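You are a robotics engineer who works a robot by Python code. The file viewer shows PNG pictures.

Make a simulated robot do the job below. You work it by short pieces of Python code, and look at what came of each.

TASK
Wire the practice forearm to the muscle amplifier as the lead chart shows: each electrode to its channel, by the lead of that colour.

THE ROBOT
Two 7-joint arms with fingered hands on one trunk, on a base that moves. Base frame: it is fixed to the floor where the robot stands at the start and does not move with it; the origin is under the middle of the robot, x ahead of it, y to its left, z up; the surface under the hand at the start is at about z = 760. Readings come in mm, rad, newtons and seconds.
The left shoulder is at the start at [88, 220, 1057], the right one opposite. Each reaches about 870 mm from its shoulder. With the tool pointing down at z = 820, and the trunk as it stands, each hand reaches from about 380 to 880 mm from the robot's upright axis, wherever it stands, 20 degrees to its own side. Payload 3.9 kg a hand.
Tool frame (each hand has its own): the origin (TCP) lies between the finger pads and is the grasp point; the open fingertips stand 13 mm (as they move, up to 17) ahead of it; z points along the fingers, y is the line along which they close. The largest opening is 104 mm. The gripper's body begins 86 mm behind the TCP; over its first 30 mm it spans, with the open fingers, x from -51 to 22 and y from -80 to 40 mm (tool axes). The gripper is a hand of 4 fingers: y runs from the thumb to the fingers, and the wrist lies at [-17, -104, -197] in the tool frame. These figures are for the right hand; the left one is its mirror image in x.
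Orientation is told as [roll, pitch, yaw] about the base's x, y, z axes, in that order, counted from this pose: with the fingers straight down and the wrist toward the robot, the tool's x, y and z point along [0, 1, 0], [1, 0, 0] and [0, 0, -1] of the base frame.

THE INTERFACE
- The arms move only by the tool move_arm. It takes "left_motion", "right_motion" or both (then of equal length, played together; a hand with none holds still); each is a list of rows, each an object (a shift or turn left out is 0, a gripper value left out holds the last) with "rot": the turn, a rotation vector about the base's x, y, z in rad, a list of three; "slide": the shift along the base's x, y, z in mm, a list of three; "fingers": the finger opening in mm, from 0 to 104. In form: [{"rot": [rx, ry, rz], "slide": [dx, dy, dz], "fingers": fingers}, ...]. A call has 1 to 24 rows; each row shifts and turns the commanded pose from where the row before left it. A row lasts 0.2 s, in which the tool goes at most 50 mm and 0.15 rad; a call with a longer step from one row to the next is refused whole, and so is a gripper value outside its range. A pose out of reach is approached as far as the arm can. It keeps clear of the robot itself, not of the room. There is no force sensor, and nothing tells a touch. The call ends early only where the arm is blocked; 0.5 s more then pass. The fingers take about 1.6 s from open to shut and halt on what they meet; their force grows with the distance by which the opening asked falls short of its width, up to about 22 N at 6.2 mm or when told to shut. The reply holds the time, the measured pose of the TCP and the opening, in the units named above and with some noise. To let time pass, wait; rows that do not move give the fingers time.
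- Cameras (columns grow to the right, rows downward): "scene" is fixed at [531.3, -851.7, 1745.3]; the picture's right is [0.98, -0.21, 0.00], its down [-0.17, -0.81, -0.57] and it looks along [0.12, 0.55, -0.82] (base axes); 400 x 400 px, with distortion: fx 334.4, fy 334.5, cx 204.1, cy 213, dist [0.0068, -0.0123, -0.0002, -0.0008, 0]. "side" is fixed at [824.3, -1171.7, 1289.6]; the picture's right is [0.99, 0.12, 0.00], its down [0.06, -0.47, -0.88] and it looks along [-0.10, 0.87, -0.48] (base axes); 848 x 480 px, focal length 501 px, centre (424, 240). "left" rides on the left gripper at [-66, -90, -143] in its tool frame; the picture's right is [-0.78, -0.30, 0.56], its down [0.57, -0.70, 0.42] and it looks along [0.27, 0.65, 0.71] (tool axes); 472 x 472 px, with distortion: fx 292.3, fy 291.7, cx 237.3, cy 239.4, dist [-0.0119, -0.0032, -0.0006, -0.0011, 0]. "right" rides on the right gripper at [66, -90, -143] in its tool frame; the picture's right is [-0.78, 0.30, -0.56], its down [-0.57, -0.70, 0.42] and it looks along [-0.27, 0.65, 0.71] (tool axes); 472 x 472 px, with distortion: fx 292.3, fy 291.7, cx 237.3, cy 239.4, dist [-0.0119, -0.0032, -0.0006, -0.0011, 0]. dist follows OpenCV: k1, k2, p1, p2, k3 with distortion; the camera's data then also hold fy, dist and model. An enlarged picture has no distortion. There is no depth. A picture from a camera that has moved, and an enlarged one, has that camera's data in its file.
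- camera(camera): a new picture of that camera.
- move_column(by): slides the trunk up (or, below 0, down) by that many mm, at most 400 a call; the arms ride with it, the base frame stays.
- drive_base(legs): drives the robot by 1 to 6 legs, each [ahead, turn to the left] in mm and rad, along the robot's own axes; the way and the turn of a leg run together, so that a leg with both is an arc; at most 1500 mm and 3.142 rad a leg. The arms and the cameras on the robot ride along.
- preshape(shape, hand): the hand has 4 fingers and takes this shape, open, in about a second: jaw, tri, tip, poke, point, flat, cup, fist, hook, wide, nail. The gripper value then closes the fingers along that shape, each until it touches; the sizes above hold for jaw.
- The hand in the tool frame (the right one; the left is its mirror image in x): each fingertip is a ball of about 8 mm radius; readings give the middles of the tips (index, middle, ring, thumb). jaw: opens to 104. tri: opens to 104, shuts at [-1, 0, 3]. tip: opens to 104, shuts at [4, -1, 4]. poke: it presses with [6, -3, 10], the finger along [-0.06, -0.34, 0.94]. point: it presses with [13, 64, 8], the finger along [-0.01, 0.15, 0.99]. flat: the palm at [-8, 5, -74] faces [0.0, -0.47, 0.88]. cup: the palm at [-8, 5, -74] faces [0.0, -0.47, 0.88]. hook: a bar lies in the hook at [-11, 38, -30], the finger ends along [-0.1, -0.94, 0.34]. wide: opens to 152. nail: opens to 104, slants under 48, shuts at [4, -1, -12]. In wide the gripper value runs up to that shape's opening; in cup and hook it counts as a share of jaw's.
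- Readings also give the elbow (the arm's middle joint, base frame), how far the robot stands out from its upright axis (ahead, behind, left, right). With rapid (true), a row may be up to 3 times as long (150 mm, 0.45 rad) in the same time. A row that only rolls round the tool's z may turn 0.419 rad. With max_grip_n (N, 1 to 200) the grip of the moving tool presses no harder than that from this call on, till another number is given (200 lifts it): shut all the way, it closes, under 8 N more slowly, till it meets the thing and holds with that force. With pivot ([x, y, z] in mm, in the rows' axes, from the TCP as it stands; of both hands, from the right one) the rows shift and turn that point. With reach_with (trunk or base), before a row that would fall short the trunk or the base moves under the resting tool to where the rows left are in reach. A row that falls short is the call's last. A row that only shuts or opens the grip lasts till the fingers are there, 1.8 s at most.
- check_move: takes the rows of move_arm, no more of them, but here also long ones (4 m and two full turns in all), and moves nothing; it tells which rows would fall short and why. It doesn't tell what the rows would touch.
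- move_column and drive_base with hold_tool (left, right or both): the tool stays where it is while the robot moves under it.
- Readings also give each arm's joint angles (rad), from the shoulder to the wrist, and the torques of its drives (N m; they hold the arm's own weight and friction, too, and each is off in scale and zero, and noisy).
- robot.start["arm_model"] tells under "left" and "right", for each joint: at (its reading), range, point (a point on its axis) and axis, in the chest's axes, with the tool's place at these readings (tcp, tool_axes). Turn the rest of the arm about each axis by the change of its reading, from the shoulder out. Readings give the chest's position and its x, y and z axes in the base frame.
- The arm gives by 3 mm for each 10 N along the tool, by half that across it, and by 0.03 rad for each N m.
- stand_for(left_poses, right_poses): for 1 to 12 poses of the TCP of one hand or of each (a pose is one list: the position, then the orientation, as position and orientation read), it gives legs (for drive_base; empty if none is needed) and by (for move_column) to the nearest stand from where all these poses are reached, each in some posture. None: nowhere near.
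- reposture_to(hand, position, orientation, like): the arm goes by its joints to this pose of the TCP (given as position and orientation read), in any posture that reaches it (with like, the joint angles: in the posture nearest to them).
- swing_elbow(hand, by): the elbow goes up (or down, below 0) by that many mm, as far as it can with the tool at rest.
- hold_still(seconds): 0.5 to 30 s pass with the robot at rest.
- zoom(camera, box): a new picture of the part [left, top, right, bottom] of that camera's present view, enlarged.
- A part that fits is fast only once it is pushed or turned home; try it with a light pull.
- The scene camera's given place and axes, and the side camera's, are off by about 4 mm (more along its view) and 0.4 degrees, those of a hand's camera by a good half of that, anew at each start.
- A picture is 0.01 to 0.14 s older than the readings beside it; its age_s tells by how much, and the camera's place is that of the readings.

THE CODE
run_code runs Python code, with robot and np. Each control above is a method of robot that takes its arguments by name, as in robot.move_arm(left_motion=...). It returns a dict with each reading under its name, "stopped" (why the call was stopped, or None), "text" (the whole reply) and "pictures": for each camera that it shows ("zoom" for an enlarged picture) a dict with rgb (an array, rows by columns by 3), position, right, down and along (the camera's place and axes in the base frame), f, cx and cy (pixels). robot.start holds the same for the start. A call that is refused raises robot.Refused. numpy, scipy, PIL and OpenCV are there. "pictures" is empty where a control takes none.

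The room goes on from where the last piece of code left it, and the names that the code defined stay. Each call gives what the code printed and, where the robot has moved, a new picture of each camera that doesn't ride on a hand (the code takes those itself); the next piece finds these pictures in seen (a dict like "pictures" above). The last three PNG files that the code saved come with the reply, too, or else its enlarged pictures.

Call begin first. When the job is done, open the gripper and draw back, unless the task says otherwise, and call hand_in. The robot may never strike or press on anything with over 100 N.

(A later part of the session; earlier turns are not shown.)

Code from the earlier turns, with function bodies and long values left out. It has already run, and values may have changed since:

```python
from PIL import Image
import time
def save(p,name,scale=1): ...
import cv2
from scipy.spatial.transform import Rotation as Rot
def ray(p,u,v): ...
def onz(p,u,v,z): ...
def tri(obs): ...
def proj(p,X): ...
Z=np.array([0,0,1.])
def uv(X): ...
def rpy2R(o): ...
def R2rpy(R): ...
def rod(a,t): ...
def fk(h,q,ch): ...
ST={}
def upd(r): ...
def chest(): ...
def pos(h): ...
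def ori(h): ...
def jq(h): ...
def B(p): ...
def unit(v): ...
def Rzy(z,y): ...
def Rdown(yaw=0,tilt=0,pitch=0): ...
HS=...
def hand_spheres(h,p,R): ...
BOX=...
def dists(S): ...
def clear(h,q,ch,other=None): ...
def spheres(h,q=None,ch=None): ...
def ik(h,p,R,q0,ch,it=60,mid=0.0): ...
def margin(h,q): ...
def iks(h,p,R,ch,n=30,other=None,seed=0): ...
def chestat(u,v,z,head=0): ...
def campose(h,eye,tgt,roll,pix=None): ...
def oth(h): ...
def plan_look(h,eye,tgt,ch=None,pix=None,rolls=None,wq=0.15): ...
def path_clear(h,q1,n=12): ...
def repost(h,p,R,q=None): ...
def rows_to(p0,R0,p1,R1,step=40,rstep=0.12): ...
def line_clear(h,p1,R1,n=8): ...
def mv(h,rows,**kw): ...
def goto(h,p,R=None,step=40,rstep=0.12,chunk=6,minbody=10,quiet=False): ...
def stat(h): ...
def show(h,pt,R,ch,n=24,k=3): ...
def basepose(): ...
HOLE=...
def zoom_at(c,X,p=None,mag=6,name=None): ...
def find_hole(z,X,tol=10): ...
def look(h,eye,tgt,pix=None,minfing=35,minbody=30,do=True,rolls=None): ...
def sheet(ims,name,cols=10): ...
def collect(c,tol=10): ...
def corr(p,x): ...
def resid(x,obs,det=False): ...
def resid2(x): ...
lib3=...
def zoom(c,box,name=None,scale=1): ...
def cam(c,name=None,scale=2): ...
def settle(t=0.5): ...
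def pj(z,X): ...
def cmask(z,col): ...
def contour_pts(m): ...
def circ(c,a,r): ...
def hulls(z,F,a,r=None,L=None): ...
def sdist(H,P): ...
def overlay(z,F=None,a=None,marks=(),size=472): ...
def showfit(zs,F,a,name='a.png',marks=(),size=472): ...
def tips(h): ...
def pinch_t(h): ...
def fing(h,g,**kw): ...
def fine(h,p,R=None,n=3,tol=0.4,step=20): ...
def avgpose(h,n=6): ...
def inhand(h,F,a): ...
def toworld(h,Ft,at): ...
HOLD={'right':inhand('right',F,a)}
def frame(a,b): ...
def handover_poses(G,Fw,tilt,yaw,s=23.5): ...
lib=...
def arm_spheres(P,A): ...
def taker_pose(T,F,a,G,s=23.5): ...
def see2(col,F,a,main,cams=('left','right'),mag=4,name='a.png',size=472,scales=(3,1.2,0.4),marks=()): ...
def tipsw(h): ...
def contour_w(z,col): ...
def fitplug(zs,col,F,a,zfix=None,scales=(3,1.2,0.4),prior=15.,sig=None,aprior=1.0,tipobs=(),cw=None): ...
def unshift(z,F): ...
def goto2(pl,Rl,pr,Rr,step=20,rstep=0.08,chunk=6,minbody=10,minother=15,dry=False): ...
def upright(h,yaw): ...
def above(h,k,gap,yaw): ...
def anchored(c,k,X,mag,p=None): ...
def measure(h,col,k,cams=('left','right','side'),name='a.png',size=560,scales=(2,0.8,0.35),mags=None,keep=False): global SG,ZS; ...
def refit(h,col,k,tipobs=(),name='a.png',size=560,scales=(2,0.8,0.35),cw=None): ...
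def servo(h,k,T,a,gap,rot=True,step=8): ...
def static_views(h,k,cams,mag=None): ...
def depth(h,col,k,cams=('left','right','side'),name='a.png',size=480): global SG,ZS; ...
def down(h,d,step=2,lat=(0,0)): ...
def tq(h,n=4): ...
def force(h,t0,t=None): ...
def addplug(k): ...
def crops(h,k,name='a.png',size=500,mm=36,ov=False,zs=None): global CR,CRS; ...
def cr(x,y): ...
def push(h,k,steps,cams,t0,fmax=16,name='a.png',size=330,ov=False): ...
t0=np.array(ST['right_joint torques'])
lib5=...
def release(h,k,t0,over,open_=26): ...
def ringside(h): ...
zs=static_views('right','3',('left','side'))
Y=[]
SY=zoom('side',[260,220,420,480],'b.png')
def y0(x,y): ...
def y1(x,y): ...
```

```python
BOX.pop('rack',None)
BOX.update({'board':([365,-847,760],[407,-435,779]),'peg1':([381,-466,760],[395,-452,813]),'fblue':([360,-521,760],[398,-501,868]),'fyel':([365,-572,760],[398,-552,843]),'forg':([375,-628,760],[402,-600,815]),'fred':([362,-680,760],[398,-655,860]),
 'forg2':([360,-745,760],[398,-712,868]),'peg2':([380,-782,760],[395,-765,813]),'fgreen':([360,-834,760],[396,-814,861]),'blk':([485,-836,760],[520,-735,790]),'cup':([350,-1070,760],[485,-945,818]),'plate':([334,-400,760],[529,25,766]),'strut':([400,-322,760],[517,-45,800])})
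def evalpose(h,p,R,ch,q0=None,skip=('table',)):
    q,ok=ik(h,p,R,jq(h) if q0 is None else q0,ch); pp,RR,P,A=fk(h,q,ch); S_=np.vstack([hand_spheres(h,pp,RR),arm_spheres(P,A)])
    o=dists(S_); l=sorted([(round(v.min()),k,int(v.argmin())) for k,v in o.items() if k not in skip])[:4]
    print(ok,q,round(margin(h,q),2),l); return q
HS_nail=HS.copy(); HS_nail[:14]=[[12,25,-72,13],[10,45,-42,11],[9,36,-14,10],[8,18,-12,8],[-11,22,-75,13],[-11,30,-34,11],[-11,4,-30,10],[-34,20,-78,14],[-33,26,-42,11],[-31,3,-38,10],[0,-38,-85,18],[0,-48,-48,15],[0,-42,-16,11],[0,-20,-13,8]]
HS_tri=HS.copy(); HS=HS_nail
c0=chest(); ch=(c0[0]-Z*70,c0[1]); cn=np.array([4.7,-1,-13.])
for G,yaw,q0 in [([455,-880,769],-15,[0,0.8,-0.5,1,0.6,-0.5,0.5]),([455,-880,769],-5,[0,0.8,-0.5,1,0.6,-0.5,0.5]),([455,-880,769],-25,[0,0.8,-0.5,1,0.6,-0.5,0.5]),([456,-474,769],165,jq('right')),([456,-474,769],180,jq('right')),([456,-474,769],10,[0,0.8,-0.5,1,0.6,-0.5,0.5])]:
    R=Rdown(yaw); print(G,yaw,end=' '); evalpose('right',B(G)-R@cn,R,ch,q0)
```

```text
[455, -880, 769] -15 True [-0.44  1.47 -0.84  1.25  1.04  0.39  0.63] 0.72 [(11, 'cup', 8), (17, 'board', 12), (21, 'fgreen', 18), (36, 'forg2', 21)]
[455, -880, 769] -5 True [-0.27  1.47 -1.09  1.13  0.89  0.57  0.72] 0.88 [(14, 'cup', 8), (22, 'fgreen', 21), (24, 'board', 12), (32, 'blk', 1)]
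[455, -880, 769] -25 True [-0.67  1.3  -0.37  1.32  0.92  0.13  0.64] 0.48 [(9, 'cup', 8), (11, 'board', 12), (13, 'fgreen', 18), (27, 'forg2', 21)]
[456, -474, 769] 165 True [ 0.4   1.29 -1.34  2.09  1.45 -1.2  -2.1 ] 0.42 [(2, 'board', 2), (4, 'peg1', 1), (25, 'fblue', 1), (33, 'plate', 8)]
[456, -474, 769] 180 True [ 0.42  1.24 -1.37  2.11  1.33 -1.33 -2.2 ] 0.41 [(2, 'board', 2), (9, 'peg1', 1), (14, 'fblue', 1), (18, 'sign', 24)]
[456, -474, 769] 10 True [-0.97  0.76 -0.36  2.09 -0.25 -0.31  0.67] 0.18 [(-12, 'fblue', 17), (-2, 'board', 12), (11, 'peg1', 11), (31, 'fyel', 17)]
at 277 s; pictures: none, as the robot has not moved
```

```python
R=Rdown(-10); goto('right',B([500,-850,1030]),Rdown(50),quiet=True); goto('right',B([456,-880,1010]),R)
upd(robot.preshape(shape='nail',hand='right')); fing('right',22)
upd(robot.move_column(by=-70)); stat('right'); stat('left')
G=B([455,-880.5,769]); evalpose('right',G-R@cn,R,chest())
goto('right',G-R@cn+Z*60,R,step=15); evalpose('right',G-R@cn,R,chest())
goto('right',G-R@cn+Z*18,R,step=10); settle()
Fy,ay=B([455,-888,765.7]),B([0,-1,0])
z1=zoom_at('right',Fy-ay*12,None,4); z2=zoom_at('side',Fy-ay*12,None,6)
Fy,ay,inl,zs=fitplug([z1,z2],'yellow',Fy,ay,zfix=765.7,sig=[0.1,1.5]); print(uv(Fy),uv(ay),inl,zs[1]['off'])
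showfit(zs,Fy,ay,marks=tipsw('right')); zoom('side',[220,220,420,480],'b.png')
```

```text
right uvz [ 455.57 -879.31 1009.8 ] z [-0.  0. -1.] y [ 0.98 -0.17 -0.  ] q [ 1.49  2.37 -2.31  1.59  2.67 -0.48 -1.14] grip 26.2 {'body': ('sign2', 121), 'fing': ('sign2', 100), 'other': 425}
right uvz [ 457.82 -878.72  940.8 ] z [-0.  0. -1.] y [ 0.99 -0.17 -0.  ] q [ 1.49  2.36 -2.31  1.59  2.68 -0.48 -1.15] grip 21.8 {'body': ('sign2', 118), 'fing': ('fgreen', 95), 'other': 425}
left uvz [ 739.04  100.71 1049.4 ] z [ 0. -0. -1.] y [ 0.5  -0.87  0.  ] q [ 0.49  1.67 -0.57  2.1   1.96 -0.85 -0.58] grip 28.6 {'body': ('wall', 139), 'fing': ('pELBOW', 128), 'other': 425}
True [ 0.7   1.4  -2.56  1.23  1.71  0.87  0.52] 0.01 [(12, 'cup', 8), (21, 'board', 12), (23, 'fgreen', 21), (37, 'blk', 2)]
right uvz [ 456.07 -881.54  898.5 ] z [-0. -0. -1.] y [ 0.98 -0.17 -0.  ] q [ 1.69  2.28 -2.58  1.47  2.85 -0.45 -1.33] grip 21.8 {'body': ('sign2', 118), 'fing': ('fgreen', 59), 'other': 426}
True [ 0.7   1.41 -2.56  1.23  1.71  0.87  0.52] 0.01 [(12, 'cup', 8), (21, 'board', 12), (23, 'fgreen', 21), (37, 'blk', 2)]
right uvz [ 453.43 -872.34  886.9 ] z [-0.02 -0.03 -1.  ] y [ 0.98 -0.19 -0.02] q [ 1.65  2.26 -2.58  1.52  2.88 -0.37 -1.34] grip 21.8 {'body': ('fgreen', 113), 'fing': ('fgreen', 44), 'other': 426}
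[ 455.94 -889.76  765.72] [-0. -1.  0.] [341, 319] [-0.27  1.91]
at 305 s; pictures: scene, side, a.png, b.png
```

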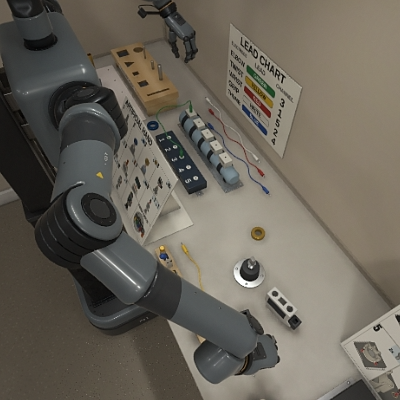

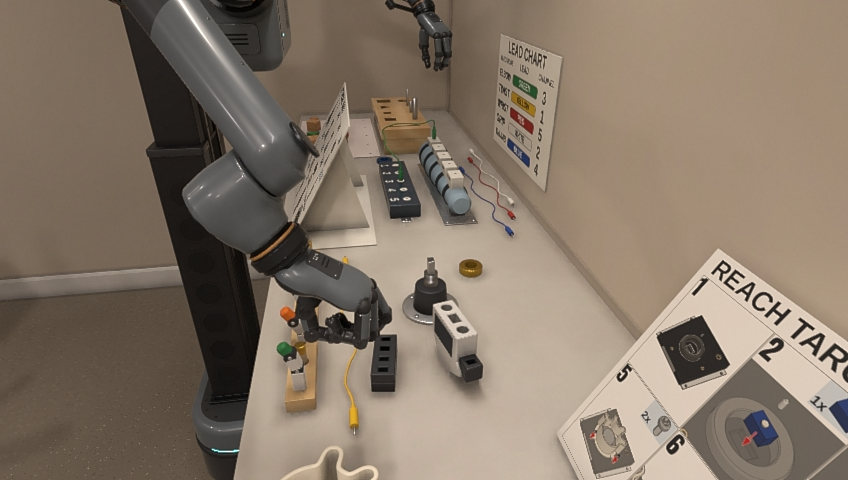

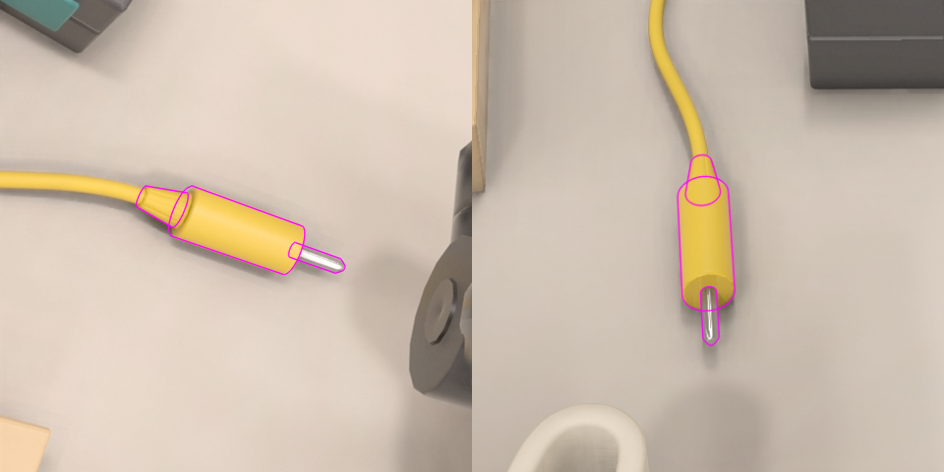

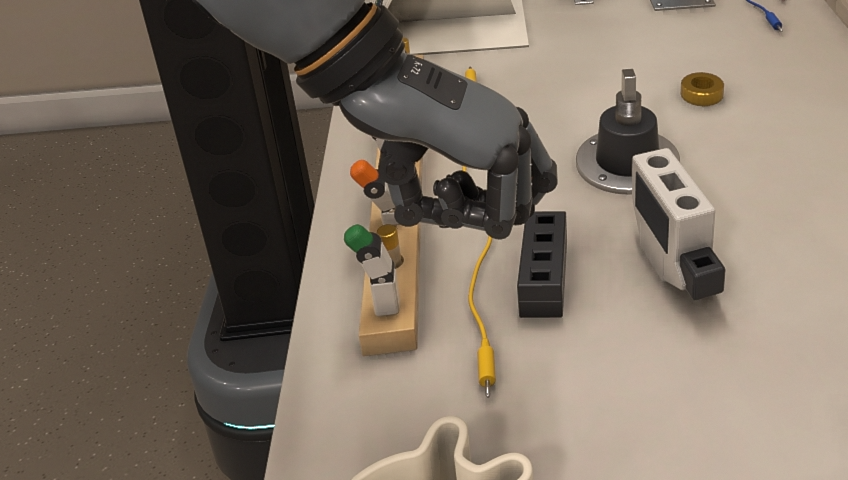

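```python
lib=lib.replace("    if not quiet: stat(h)\n    return True","    if not quiet: stat(h)\n    if np.linalg.norm(pos(h)-p)>6: print('SHORT by',uv(p-pos(h))); return False\n    return True").replace("HS=np.array([[12,22,-72,13]","HS0=np.array([[12,22,-72,13]").replace("BOX={'table'","BOX0={'table'")
exec(lib); exec(lib3)
goto('right',B([470,-860,1020]),R)
p=B([470,-860,1020]); qg=evalpose('right',G-R@cn,R,chest(),[-0.3,1.4,-0.9,1.3,0.9,0.4,0.7])
for q0 in [qg,[0,1.5,-0.6,1.8,0.5,-0.5,1.0]]:
    q,ok=ik('right',p,R,q0,chest()); print(ok,q,uv(fk('right',q,chest())[2][3]),path_clear('right',q))
```

```text
right uvz [ 471.32 -861.29 1019.4 ] z [-0.01  0.   -1.  ] y [ 0.98 -0.18 -0.01] q [ 1.15  2.49 -1.9   1.81  2.57 -0.51 -0.9 ] grip 21.8 {'body': ('sign2', 114), 'fing': ('sign2', 98), 'other': 421}
True [-0.4   1.48 -0.9   1.21  0.92  0.47  0.7 ] 0.75 [(12, 'cup', 8), (21, 'board', 12), (23, 'fgreen', 21), (37, 'blk', 2)]
True [-0.76  2.55 -1.05  1.91  1.54  0.98  0.73] [ 414.54 -605.4  1457.13] (('sign2', 113), ('sign2', 74), 417)
True [ 0.96  2.44 -2.11  1.77  0.21  0.5   1.39] [ 202.97 -630.06 1424.86] (('sign2', 108), ('sign2', 63), 421)
at 306 s; pictures: scene, side
```

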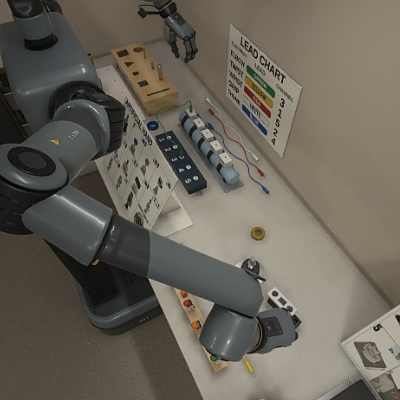

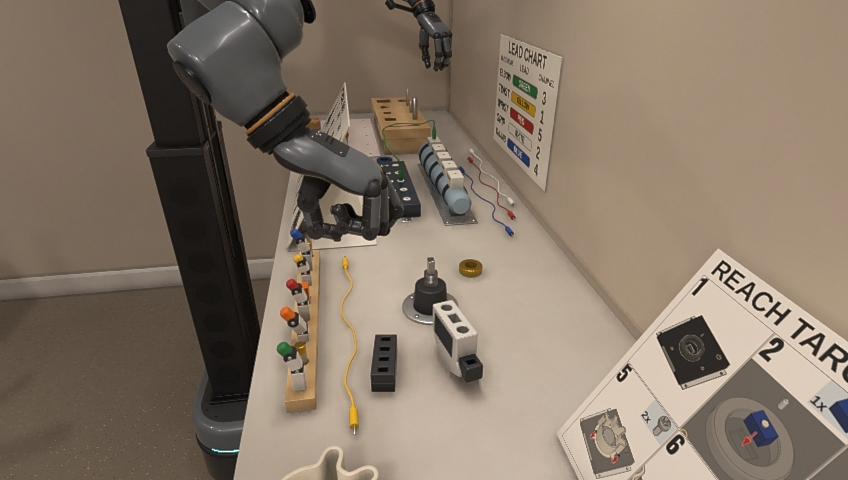

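```python
def sim_line(h,q,p0,R0,p1,R1,n=8):
    rv=Rot.from_matrix(R1@R0.T).as_rotvec(); mg=9; cl=999
    for t in np.linspace(0,1,n+1)[1:]:
        q,ok=ik(h,p0+(p1-p0)*t,Rot.from_rotvec(rv*t).as_matrix()@R0,q,chest()); mg=min(mg,margin(h,q) if ok else -1); cl=min(cl,clear(h,q,chest())['body'][1])
    return q,round(mg,2),cl
o=iks('right',p,R,chest(),60)
res=[(sim_line('right',x[1],p,R,G-R@cn,R),x) for x in o]; res.sort(key=lambda t:-min(t[0][1],t[1][3]))
for (q2,mg,cl),x in res[:8]: print(x[1],round(x[3],2),'->',q2,mg,cl,uv(fk('right',x[1],chest())[2][3]),path_clear('right',x[1]))
```

```text
[-0.69  0.71  1.03  1.9   1.32 -1.33 -0.42] 0.46 -> [-0.42  0.6   0.71  1.25  1.26 -0.95 -0.95] 0.47 23 [ 142.2  -598.89 1128.79] (('sign2', 75), ('sign2', 62), 420)
[-0.25  0.56  1.37  1.57 -2.18  1.7   2.21] 0.31 -> [-0.13  0.45  1.34  0.88 -2.24  1.19  1.63] 0.37 23 [ 240.74 -581.61 1055.61] (('wall', 56), ('wall', -2), 417)
[-0.19  0.51  1.21  1.89  0.92 -1.76 -0.62] 0.25 -> [-0.14  0.42  1.1   1.22  0.89 -1.21 -1.12] 0.31 23 [ 259.77 -570.75 1043.19] (('sign2', 81), ('sign2', 70), 415)
[-0.17  0.5   1.22  1.88  0.9  -1.78 -0.63] 0.23 -> [-0.13  0.41  1.11  1.21  0.87 -1.22 -1.13] 0.3 23 [ 266.33 -569.68 1041.3 ] (('sign2', 82), ('wall', 68), 414)
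[-0.16  0.5   1.22  1.88  0.89 -1.79 -0.64] 0.22 -> [-0.12  0.41  1.12  1.21  0.86 -1.23 -1.14] 0.29 23 [ 269.73 -569.13 1040.4 ] (('sign2', 82), ('wall', 67), 414)
[-0.09  0.51  1.48  1.59 -2.36  1.81  2.11] 0.19 -> [-0.04  0.42  1.5   0.91 -2.4   1.26  1.58] 0.26 23 [ 283.07 -573.66 1041.87] (('wall', 66), ('wall', 8), 415)
[-0.12  2.38 -1.23  1.59 -2.36 -0.7  -1.79] 0.18 -> [-0.03  1.53 -1.21  0.93 -2.56 -0.59 -1.93] 0.28 23 [ 327.6  -626.87 1468.01] (('sign2', 90), ('sign2', 46), 421)
[-0.15  2.39 -1.21  1.59 -2.34 -0.71 -1.8 ] 0.18 -> [-0.06  1.53 -1.17  0.93 -2.58 -0.58 -1.92] 0.27 23 [ 331.32 -626.43 1468.  ] (('sign2', 90), ('sign2', 45), 421)
at 306 s; pictures: none, as the robot has not moved
```

```python
print(uv(ST['right_elbow']))
r=upd(robot.swing_elbow(hand='right',by=-250)); print(r['stopped'],uv(ST['right_elbow'])); stat('right')
print(sim_line('right',jq('right'),pos('right'),ori('right'),G-R@cn,R))
```

```text
[ 187.04 -629.37 1415.9 ]
None [ 166.35 -623.88 1382.1 ]
right uvz [ 471.47 -861.13 1019.5 ] z [-0.01  0.   -1.  ] y [ 0.98 -0.18 -0.01] q [ 1.37  2.56 -2.    1.84  2.3  -0.57 -0.73] grip 21.8 {'body': ('sign2', 115), 'fing': ('sign2', 99), 'other': 420}
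(array([ 0.71,  1.42, -2.56,  1.24,  1.7 ,  0.86,  0.52]), -1, 23)
at 307 s; pictures: scene, side
```

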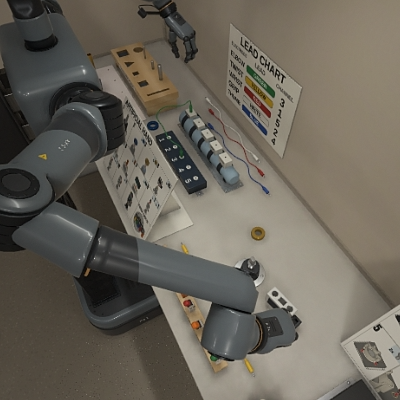

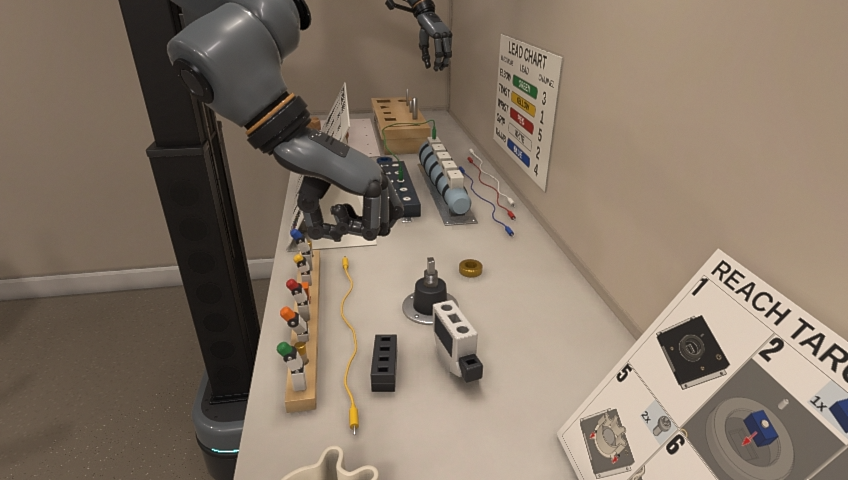

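```python
upd(robot.move_column(by=120)); p=B([440,-850,1140])
q,ok=ik('right',p,R,res[0][1][1],chest()); print(ok,q,path_clear('right',q,24))
repost('right',p,R,q); stat('right')
upd(robot.move_column(by=-120)); stat('right')
G=Fy-ay*7.5+Z*3.3
print(sim_line('right',jq('right'),pos('right'),ori('right'),G-R@cn,R))
ok=goto('right',G-R@cn+Z*130,R,step=15) and goto('right',G-R@cn+Z*50,R,step=15); evalpose('right',G-R@cn,R,chest())
```

```text
True [-0.75  0.65  1.09  1.95  1.35 -1.35 -0.45] (('wall', 128), ('wall', 119), 417)
right uvz [ 439.66 -849.49 1139.4 ] z [-0.  0. -1.] y [ 0.98 -0.17 -0.  ] q [-0.74  0.65  1.09  1.96  1.34 -1.36 -0.46] grip 22.4 {'body': ('sign2', 203), 'fing': ('sign2', 156), 'other': 417}
right uvz [ 440.12 -850.04 1020.3 ] z [-0.  0. -1.] y [ 0.98 -0.17 -0.  ] q [-0.74  0.65  1.08  1.95  1.34 -1.36 -0.46] grip 22.4 {'body': ('sign2', 146), 'fing': ('sign2', 129), 'other': 417}
(array([-0.39,  0.6 ,  0.73,  1.21,  1.25, -0.96, -0.97]), 0.43, 21)
right uvz [ 459.6  -887.67  885.2 ] z [-0.   -0.01 -1.  ] y [ 0.98 -0.18 -0.  ] q [-0.57  0.64  0.85  1.61  1.24 -1.14 -0.69] grip 22.4 {'body': ('sign2', 114), 'fing': ('fgreen', 54), 'other': 418}
right uvz [ 455.45 -885.11  805.5 ] z [-0.01  0.   -1.  ] y [ 0.99 -0.17 -0.01] q [-0.48  0.6   0.77  1.41  1.24 -1.04 -0.84] grip 22.4 {'body': ('fgreen', 56), 'fing': ('cup', 28), 'other': 417}
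True [-0.4   0.6   0.73  1.22  1.25 -0.96 -0.97] 0.76 [(10, 'cup', 8), (23, 'board', 12), (23, 'fgreen', 21), (38, 'blk', 2)]
at 321 s; pictures: scene, side
```

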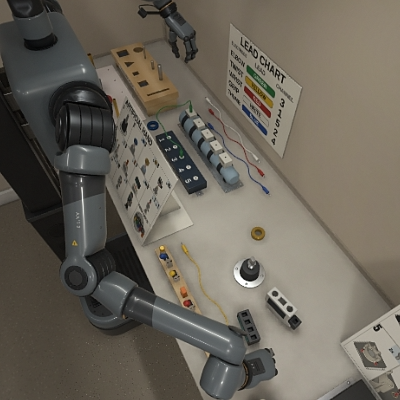

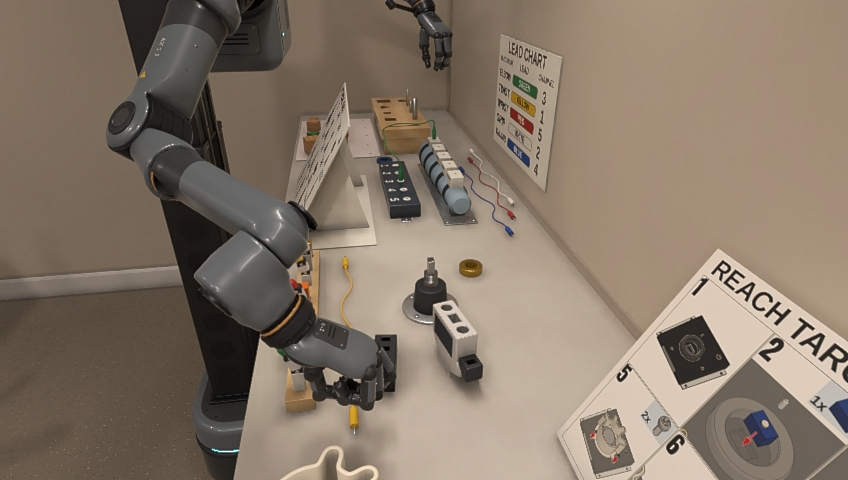

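```python
lib5+=r'''
CN={'right':np.array([4.6,-2,-13.]),'left':np.array([-4.6,-2,-13.])}
def pickalign(h,col,F,a,zt,s=7.0,name='a.png',cw=None,show=True):
    z1=zoom_at(h,F-a*12,None,4)
    F,a,inl,zs=fitplug([z1],col,F,a,zfix=765.7,sig=[0.05],cw=cw and [cw(z1)])
    d=(F-a*s)-(pos(h)+ori(h)@CN[h]); d[2]=zt-pos(h)[2]; print('plug',uv(F),uv(a),inl,'move',uv(d))
    if show: showfit(zs,F,a,name,marks=tipsw(h))
    return F,a,d
def slide(h,d,step=5):
    n=int(max(1,np.ceil(np.linalg.norm(d)/step))); r=mv(h,[{'slide':list(map(float,d/n))}]*n); settle(); return r
'''
exec(lib5)
goto('right',G-R@cn+Z*16,R,step=10); settle()
Fy,ay,d=pickalign('right','yellow',Fy,ay,761); slide('right',d)
Fy,ay,d=pickalign('right','yellow',Fy,ay,755.3); zoom('side',[250,300,410,480],'b.png'); stat('right')
```

```text
right uvz [ 455.88 -887.21  772.9 ] z [ 0.   -0.01 -1.  ] y [ 0.98 -0.18  0.  ] q [-0.43  0.59  0.74  1.29  1.24 -0.98 -0.93] grip 22.4 {'body': ('fgreen', 36), 'fing': ('cup', 10), 'other': 417}
plug [ 455.4  -890.28  765.93] [ 0. -1. -0.] [406] move [  0.82  -1.07 -12.2 ]
plug [ 455.53 -888.87  765.89] [ 0.01 -1.   -0.01] [477] move [ 1.43  1.43 -5.5 ]
right uvz [ 455.25 -888.28  760.8 ] z [ 0.   -0.01 -1.  ] y [ 0.98 -0.18  0.  ] q [-0.41  0.6   0.73  1.24  1.24 -0.96 -0.95] grip 22.4 {'body': ('cup', 26), 'fing': ('table', 6), 'other': 417}
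at 325 s; pictures: scene, side, a.png, b.png
```

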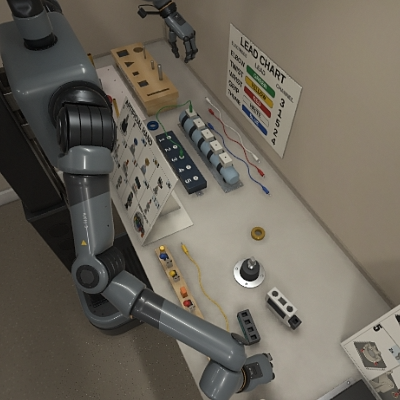

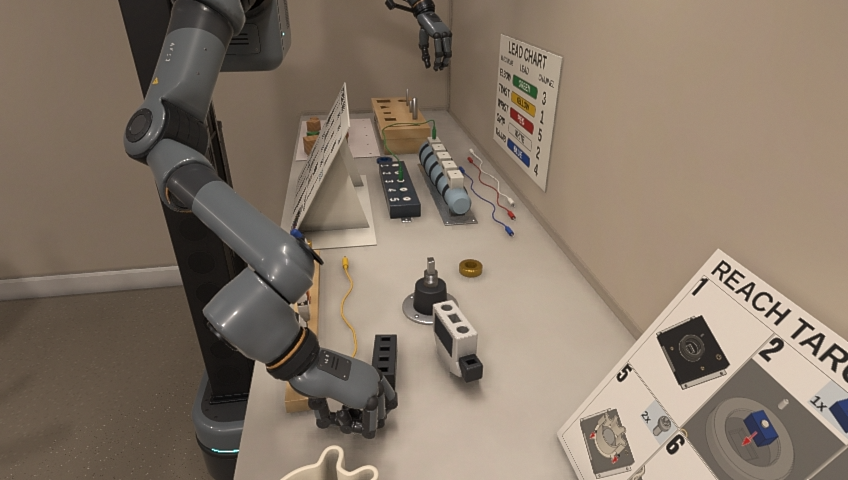

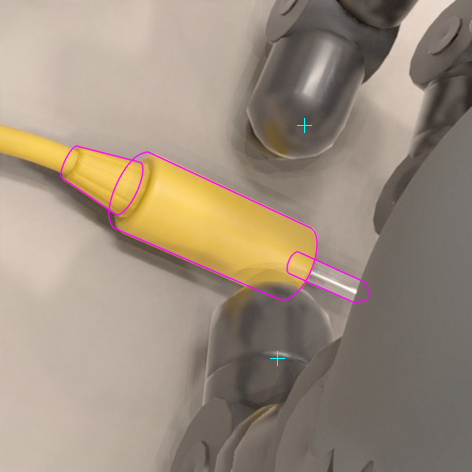

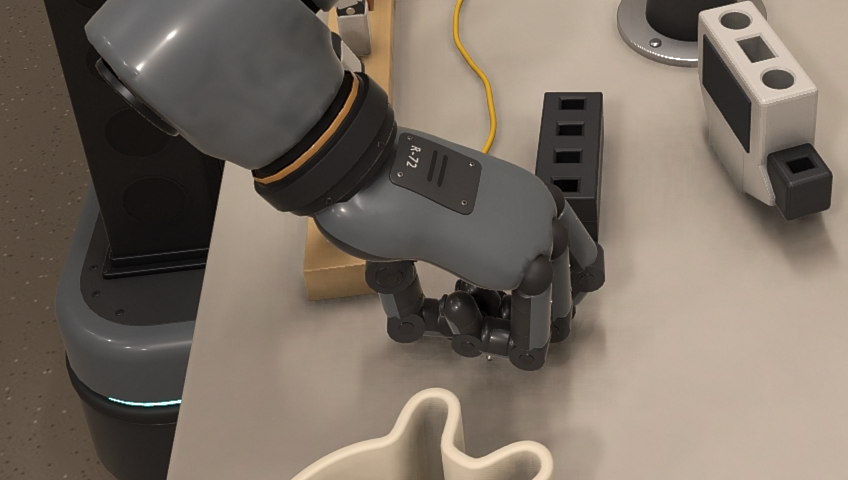

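```python
slide('right',d*[1,1,0]); slide('right',d*[0,0,1],2); print(uv(pos('right')))
fing('right',0,max_grip_n=5); settle(); print(ST['right_grip_width'],tips('right')[[0,3]].ravel())
mv('right',[{'slide':[0,0,8]}]*4); settle()
HOLD['right']=(np.array([-3.5,0,-10.3]),unit([-0.96,0.26,-0.04]))
F,a=toworld('right',*HOLD['right']); F,a,zs=see2('yellow',F,a,'right',cams=('right','side'),scales=(2,.8,.4)); HOLD['right']=inhand('right',F,a); print(HOLD['right'])
```

```text
[ 457.76 -887.55  756.5 ]
6.5 [  8.2   7.8 -11.5   0.6 -13.1 -14. ]
fit [ 456.86 -889.53  796.1 ] [ 0.16 -0.99  0.02] [445, 0] [[0.0, 0.0], [0.0, 0.0]]
(array([-2.58,  0.47, -9.38]), array([-0.94,  0.33, -0.02]))
at 331 s; pictures: scene, side, a.png
```

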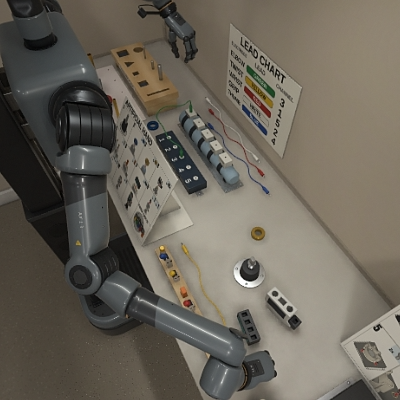

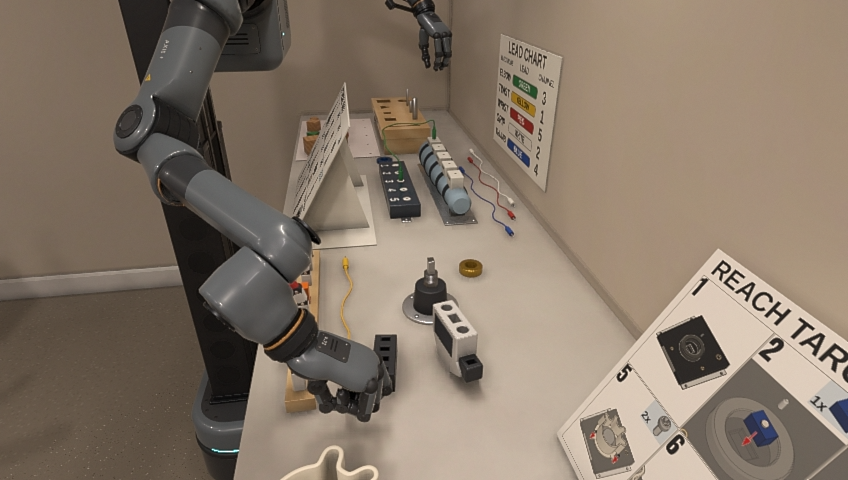

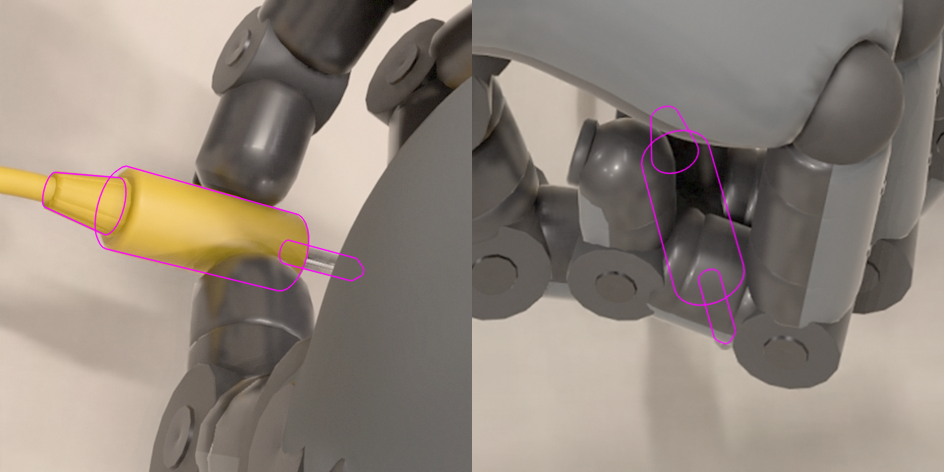

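```python
ok=goto('right',B([458,-870,900]),step=15,quiet=True)
ok=ok and goto('right',B([480,-790,980]),Rdown(0),step=20,quiet=True)
upd(robot.move_column(by=70)); stat('right')
ok=ok and goto('right',B([580,-650,1070]),Rdown(25),step=20); print(uv(ST['right_elbow']))
HO=(B([760,-380,1050]),35,-80); (pG,RG),(pT,RT)=handover_poses('right',*HO)
print(line_clear('right',pG,RG)); zoom('side',[250,80,560,330],'b.png')
```

```text
right uvz [ 477.99 -788.15 1050.8 ] z [-0.  0. -1.] y [ 1.    0.01 -0.  ] q [-0.73  0.58  0.94  2.07  1.31 -1.32 -0.53] grip 4.5 {'body': ('sign2', 157), 'fing': ('sign2', 135), 'other': 415}
right uvz [ 579.99 -651.06 1072.5 ] z [-0.  0. -1.] y [0.91 0.42 0.  ] q [-0.6   0.72  0.69  2.28  1.33 -1.37 -0.48] grip 5.3 {'body': ('sign2', 224), 'fing': ('spindle', 212), 'other': 421}
[ 170.13 -600.09 1177.6 ]
{'ok': True, 'mg': 0.31, 'body': ('sign', 64), 'fing': ('wall', 109), 'other': 401}
at 340 s; pictures: scene, side, b.png
```

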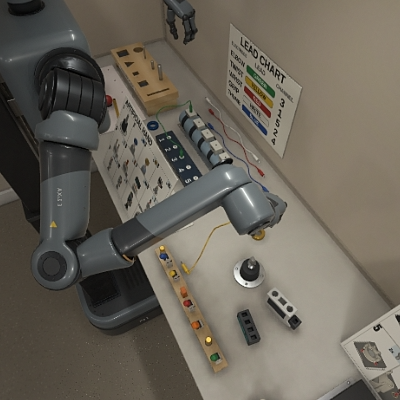

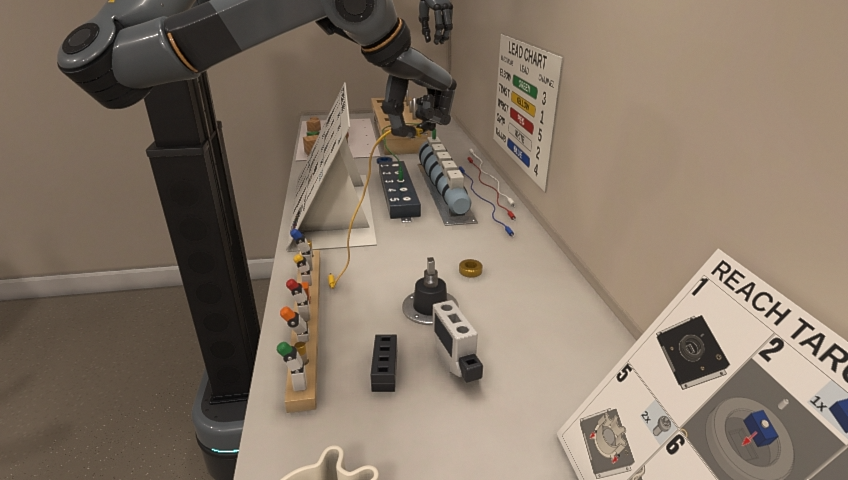

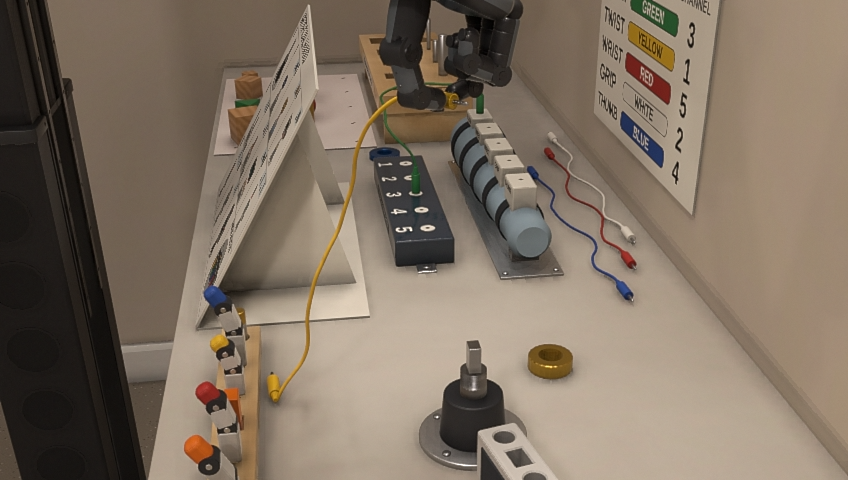

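```python
ok=goto('right',B([660,-500,1090]),Rdown(35),step=15,quiet=True)
r=upd(robot.swing_elbow(hand='right',by=60)); 
ok=ok and goto('right',pG,RG,step=15,rstep=0.08)
pA=pT+RT@np.array([90,0,-50])
ok=ok and goto('left',B([730,-100,1170]),Rdown(-60,20),quiet=True) and goto('left',pA,RT); settle(0.5)
F,a=toworld('right',*HOLD['right']); F,a,zs=see2('yellow',F,a,'right',cams=('right','left'),scales=(2,.8,.4)); print(inhand('right',F,a))
zoom('side',[300,20,610,300],'b.png')
```

```text
right uvz [ 756.36 -370.53 1052.6 ] z [-0.18  0.98  0.01] y [0.95 0.17 0.27] q [ 0.07  0.45  0.11  1.45  2.19 -1.26 -0.26] grip 5.4 {'body': ('spindle', 75), 'fing': ('wall', 111), 'other': 407}
left uvz [ 786.47 -375.11 1162.8 ] z [ 0.57  0.09 -0.82] y [ 0.17 -0.99  0.  ] q [ 1.26  0.38 -1.24  1.78  0.6  -1.09  0.17] grip 28.6 {'body': ('wall', 147), 'fing': ('wall', 121), 'other': 142}
fit [ 757.94 -378.81 1049.31] [ 0.62  0.09 -0.78] [409, 111] [[0.0, -0.0], [0.6, 0.9]]
(array([-3.04, -0.42, -8.66]), array([-0.92,  0.39, -0.03]))
at 360 s; pictures: scene, side, a.png, b.png
```

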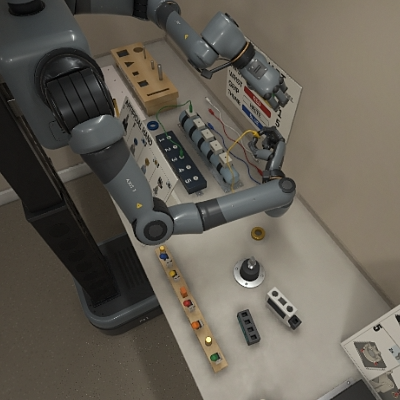

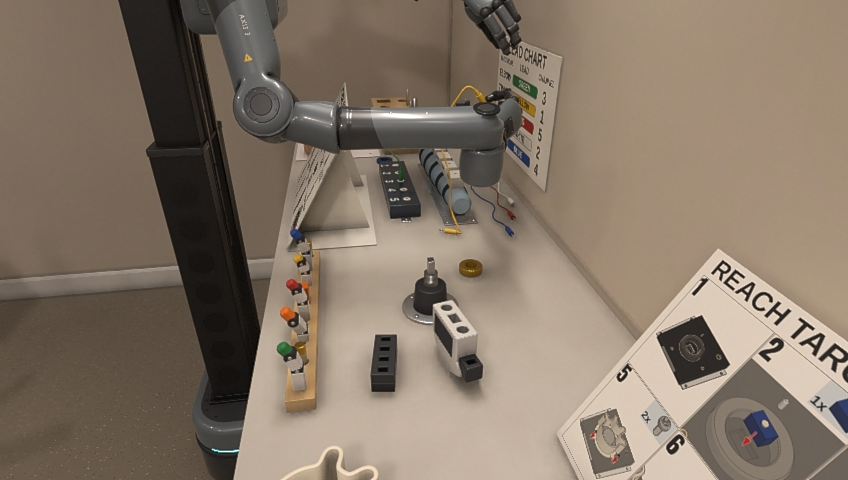

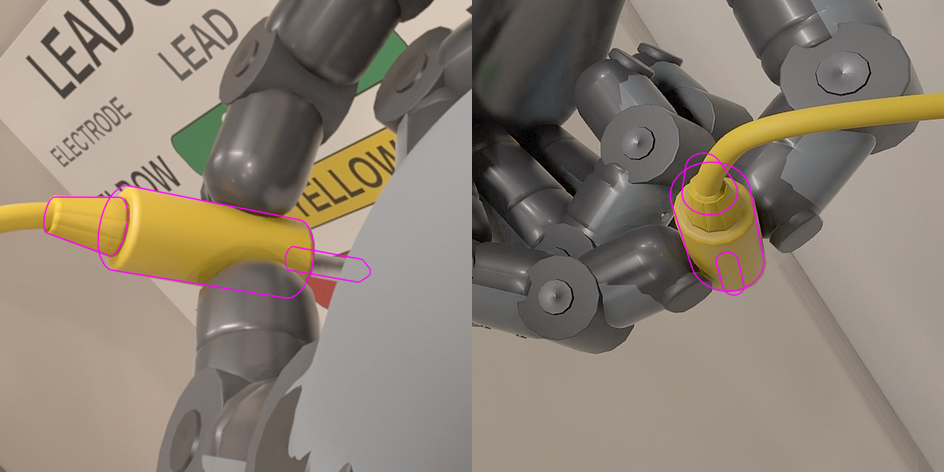

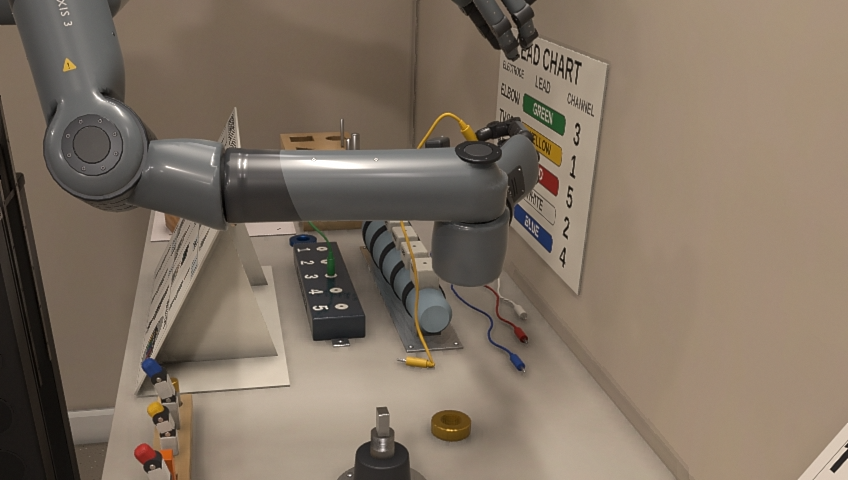

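```python
pT,RT=taker_pose('left',F,a,'right')
goto('left',pT+RT@np.array([30,0,-45]),RT,step=20,quiet=True); goto('left',pT+RT@np.array([8,0,-24]),RT,step=10,quiet=True); settle()
F,a,zs=see2('yellow',F,a,'left',marks=tipsw('left'),size=520,scales=(2,.8,.4))
print('in left',inhand('left',F,a),'in right',inhand('right',F,a))
```

```text
fit [ 757.57 -378.49 1051.43] [ 0.62  0.13 -0.77] [57, 288] [[-0.0, -0.0], [1.8, 1.4]]
in left (array([-5.71,  0.09, 48.4 ]), array([ 0.01, -0.04,  1.  ])) in right (array([-0.93, -0.12, -8.24]), array([-0.92,  0.4 ,  0.  ]))
at 363 s; pictures: scene, side, a.png
```

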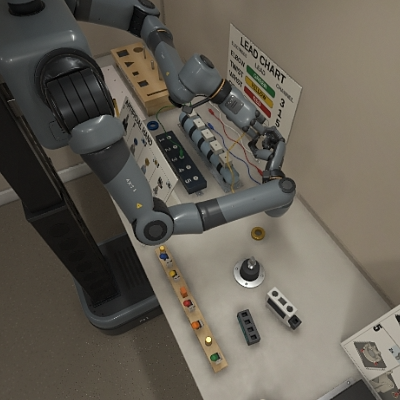

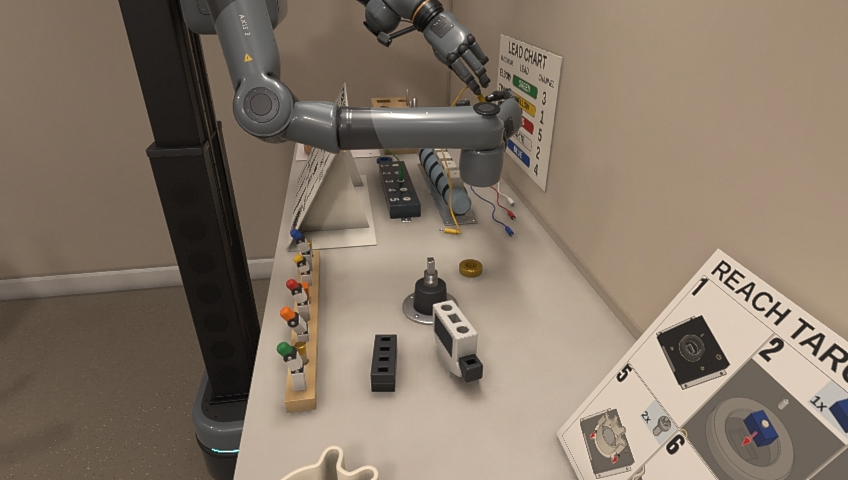

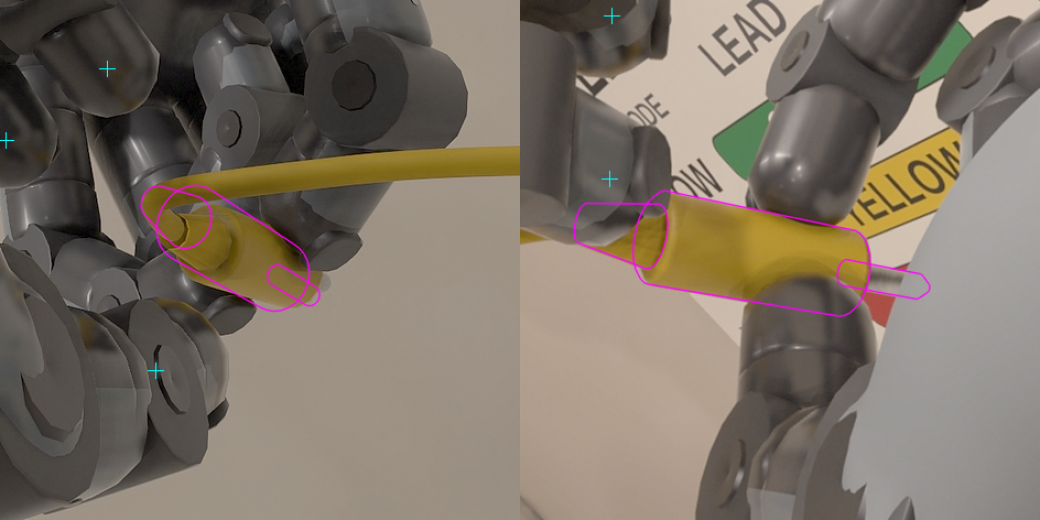

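```python
lib5+=r'''
def nocable(z,col,X,r=2.6):
    P,w=contour_w(z,col); m=cmask(z,col); s=z['f']/np.linalg.norm(X-z['position']); k=int(r*s)*2+1
    o=cv2.morphologyEx(m,cv2.MORPH_OPEN,cv2.getStructuringElement(cv2.MORPH_ELLIPSE,(k,k))); D=cv2.distanceTransform(1-o,cv2.DIST_L2,3)
    if len(P)==0: return P,w
    keep=D[P[:,1].astype(int),P[:,0].astype(int)]<1.6*s; return P[keep],w[keep]
def multifit(zs,col,F,a,sig,n=10,cw=None,dp=2.0,da=0.1,**kw):
    rs=np.random.RandomState(1); best=None; cw=cw or [nocable(z,col,F) for z in zs]
    for i in range(n):
        a1=unit(a+rs.randn(3)*da*(i>0)); F1=F-a*14+rs.randn(3)*dp*(i>0)+a1*14
        r=fitplug(zs,col,F1,a1,sig=sig,cw=cw,scales=(1.6,0.8,0.4),**kw)
        sc=sum(np.sqrt(x) for x in r[2])-0.3*sum(np.sum((z['off']/max(s,0.3))**2) for z,s in zip(r[3],sig))*0.5
        if best is None or sc>best[0]: best=(sc,r)
    return best[1]
def see3(col,F,a,main,cams=('left','right'),mag=4,name='a.png',size=472,marks=(),n=8,zs=None,cwf=None,**kw):
    global ZS,SG
    if zs is None:
        ZS=[];SG=[]
        for c in cams:
            z=zoom_at(c,F-a*10,None,8 if c=='side' else mag)
            if z is not None: ZS.append(z); SG.append(0.1 if c==main else 1.2)
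    else: ZS=zs
    F,a,inl,zs=multifit(ZS,col,F,a,SG,n,cw=cwf and [cwf(z) for z in ZS],**kw)
    print('fit',uv(F),uv(a),inl,[np.round(z['off'],1).tolist() for z in zs])
    if name: showfit(zs,F,a,name,marks,size)
    return F,a,zs
'''
exec(lib5); t0_=time.time()
F,a,zs=see3('yellow',F,a,'left',marks=tipsw('left'),size=520); print(time.time()-t0_)
print('in left',inhand('left',F,a),'in right',inhand('right',F,a))
```

```text
fit [ 756.96 -378.83 1049.2 ] [ 0.6   0.02 -0.8 ] [218, 300] [[0.0, -0.0], [1.1, -0.3]]
21.012033224105835
in left (array([-7.63,  0.31, 49.72]), array([-0.05,  0.07,  1.  ])) in right (array([-2.89, -1.37, -8.51]), array([-0.93,  0.35, -0.1 ]))
at 363 s; pictures: a.png
```

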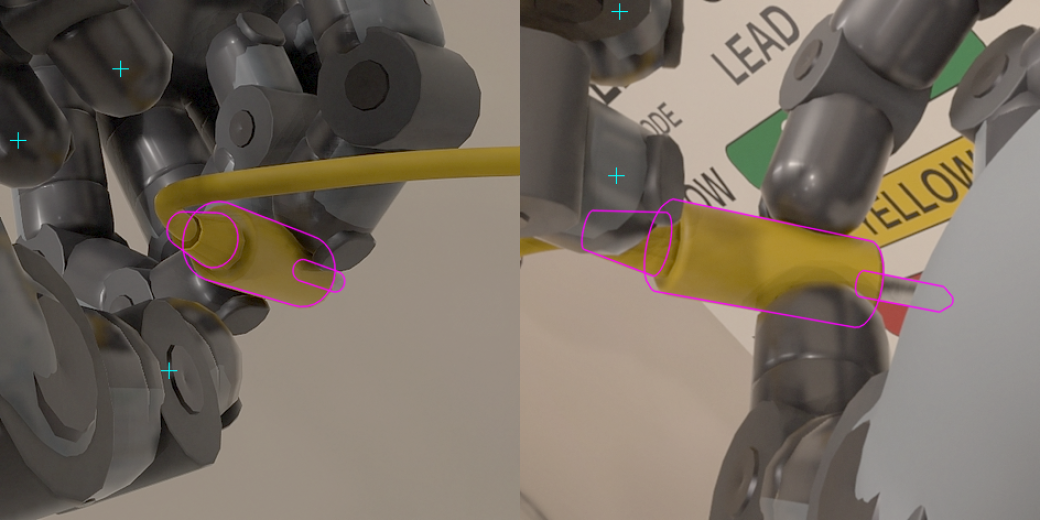

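```python
lib5+=r'''
def take(F,a,col,s=22.0):
    pT,RT=taker_pose('left',F,a,'right',s)
    mv('left',rows_to(pos('left'),ori('left'),pT,RT,7,0.05)); settle()
    v0=[zoom_at(c,F-a*10,None,4) for c in ('left','right')]
    fing('left',0,max_grip_n=6); settle(); print('left grip',ST['left_grip_width'],tips('left')[[0,1,3]].ravel())
    v1=[zoom_at(c,F-a*10,None,4) for c in ('left','right')]
    Image.fromarray(np.hstack([overlay(z,F,a,size=380) for z in v0+v1])).save('b.png')
    t=tips('left'); gap=(t[0,1]+t[1,1])/2-t[3,1]
    return 17<gap<26
def letgo():
    fing('right',34); settle(); aw=ori('left')[:,2]
    goto('right',pos('right')+aw*22,step=8,quiet=True); goto('right',pos('right')+aw*10-ori('right')[:,2]*50,step=15,quiet=True); settle()
    print('left grip',ST['left_grip_width'],tips('left')[[0,1,3]].ravel())
'''
exec(lib5)
if take(F,a,'yellow'):
    letgo(); fing('left',0,max_grip_n=14); settle()
    F,a=toworld('left',np.array([1,-0.5,25.5]),unit([0,-0.08,1])); F,a,zs=see2('yellow',F,a,'left',cams=('left','right','side'),scales=(2,.8,.4)); HOLD['left']=inhand('left',F,a); print(HOLD['left'])
```

```text
left grip 3.4 [ -7.6   8.8   4.6  11.5   9.    3.5  -0.4 -11.3   2.9]
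left grip 4.0 [ -7.4   7.6   4.1  11.2   8.5   3.5  -1.3 -11.7   2.8]
fit [ 758.56 -377.04 1048.63] [ 0.59  0.11 -0.8 ] [47, 257, 79] [[0.0, -0.0], [-0.7, -2.1], [1.2, -1.3]]
(array([ 1.11, -2.08, 26.84]), array([ 0.01, -0.09,  1.  ]))
at 373 s; pictures: scene, side, b.png, a.png
```

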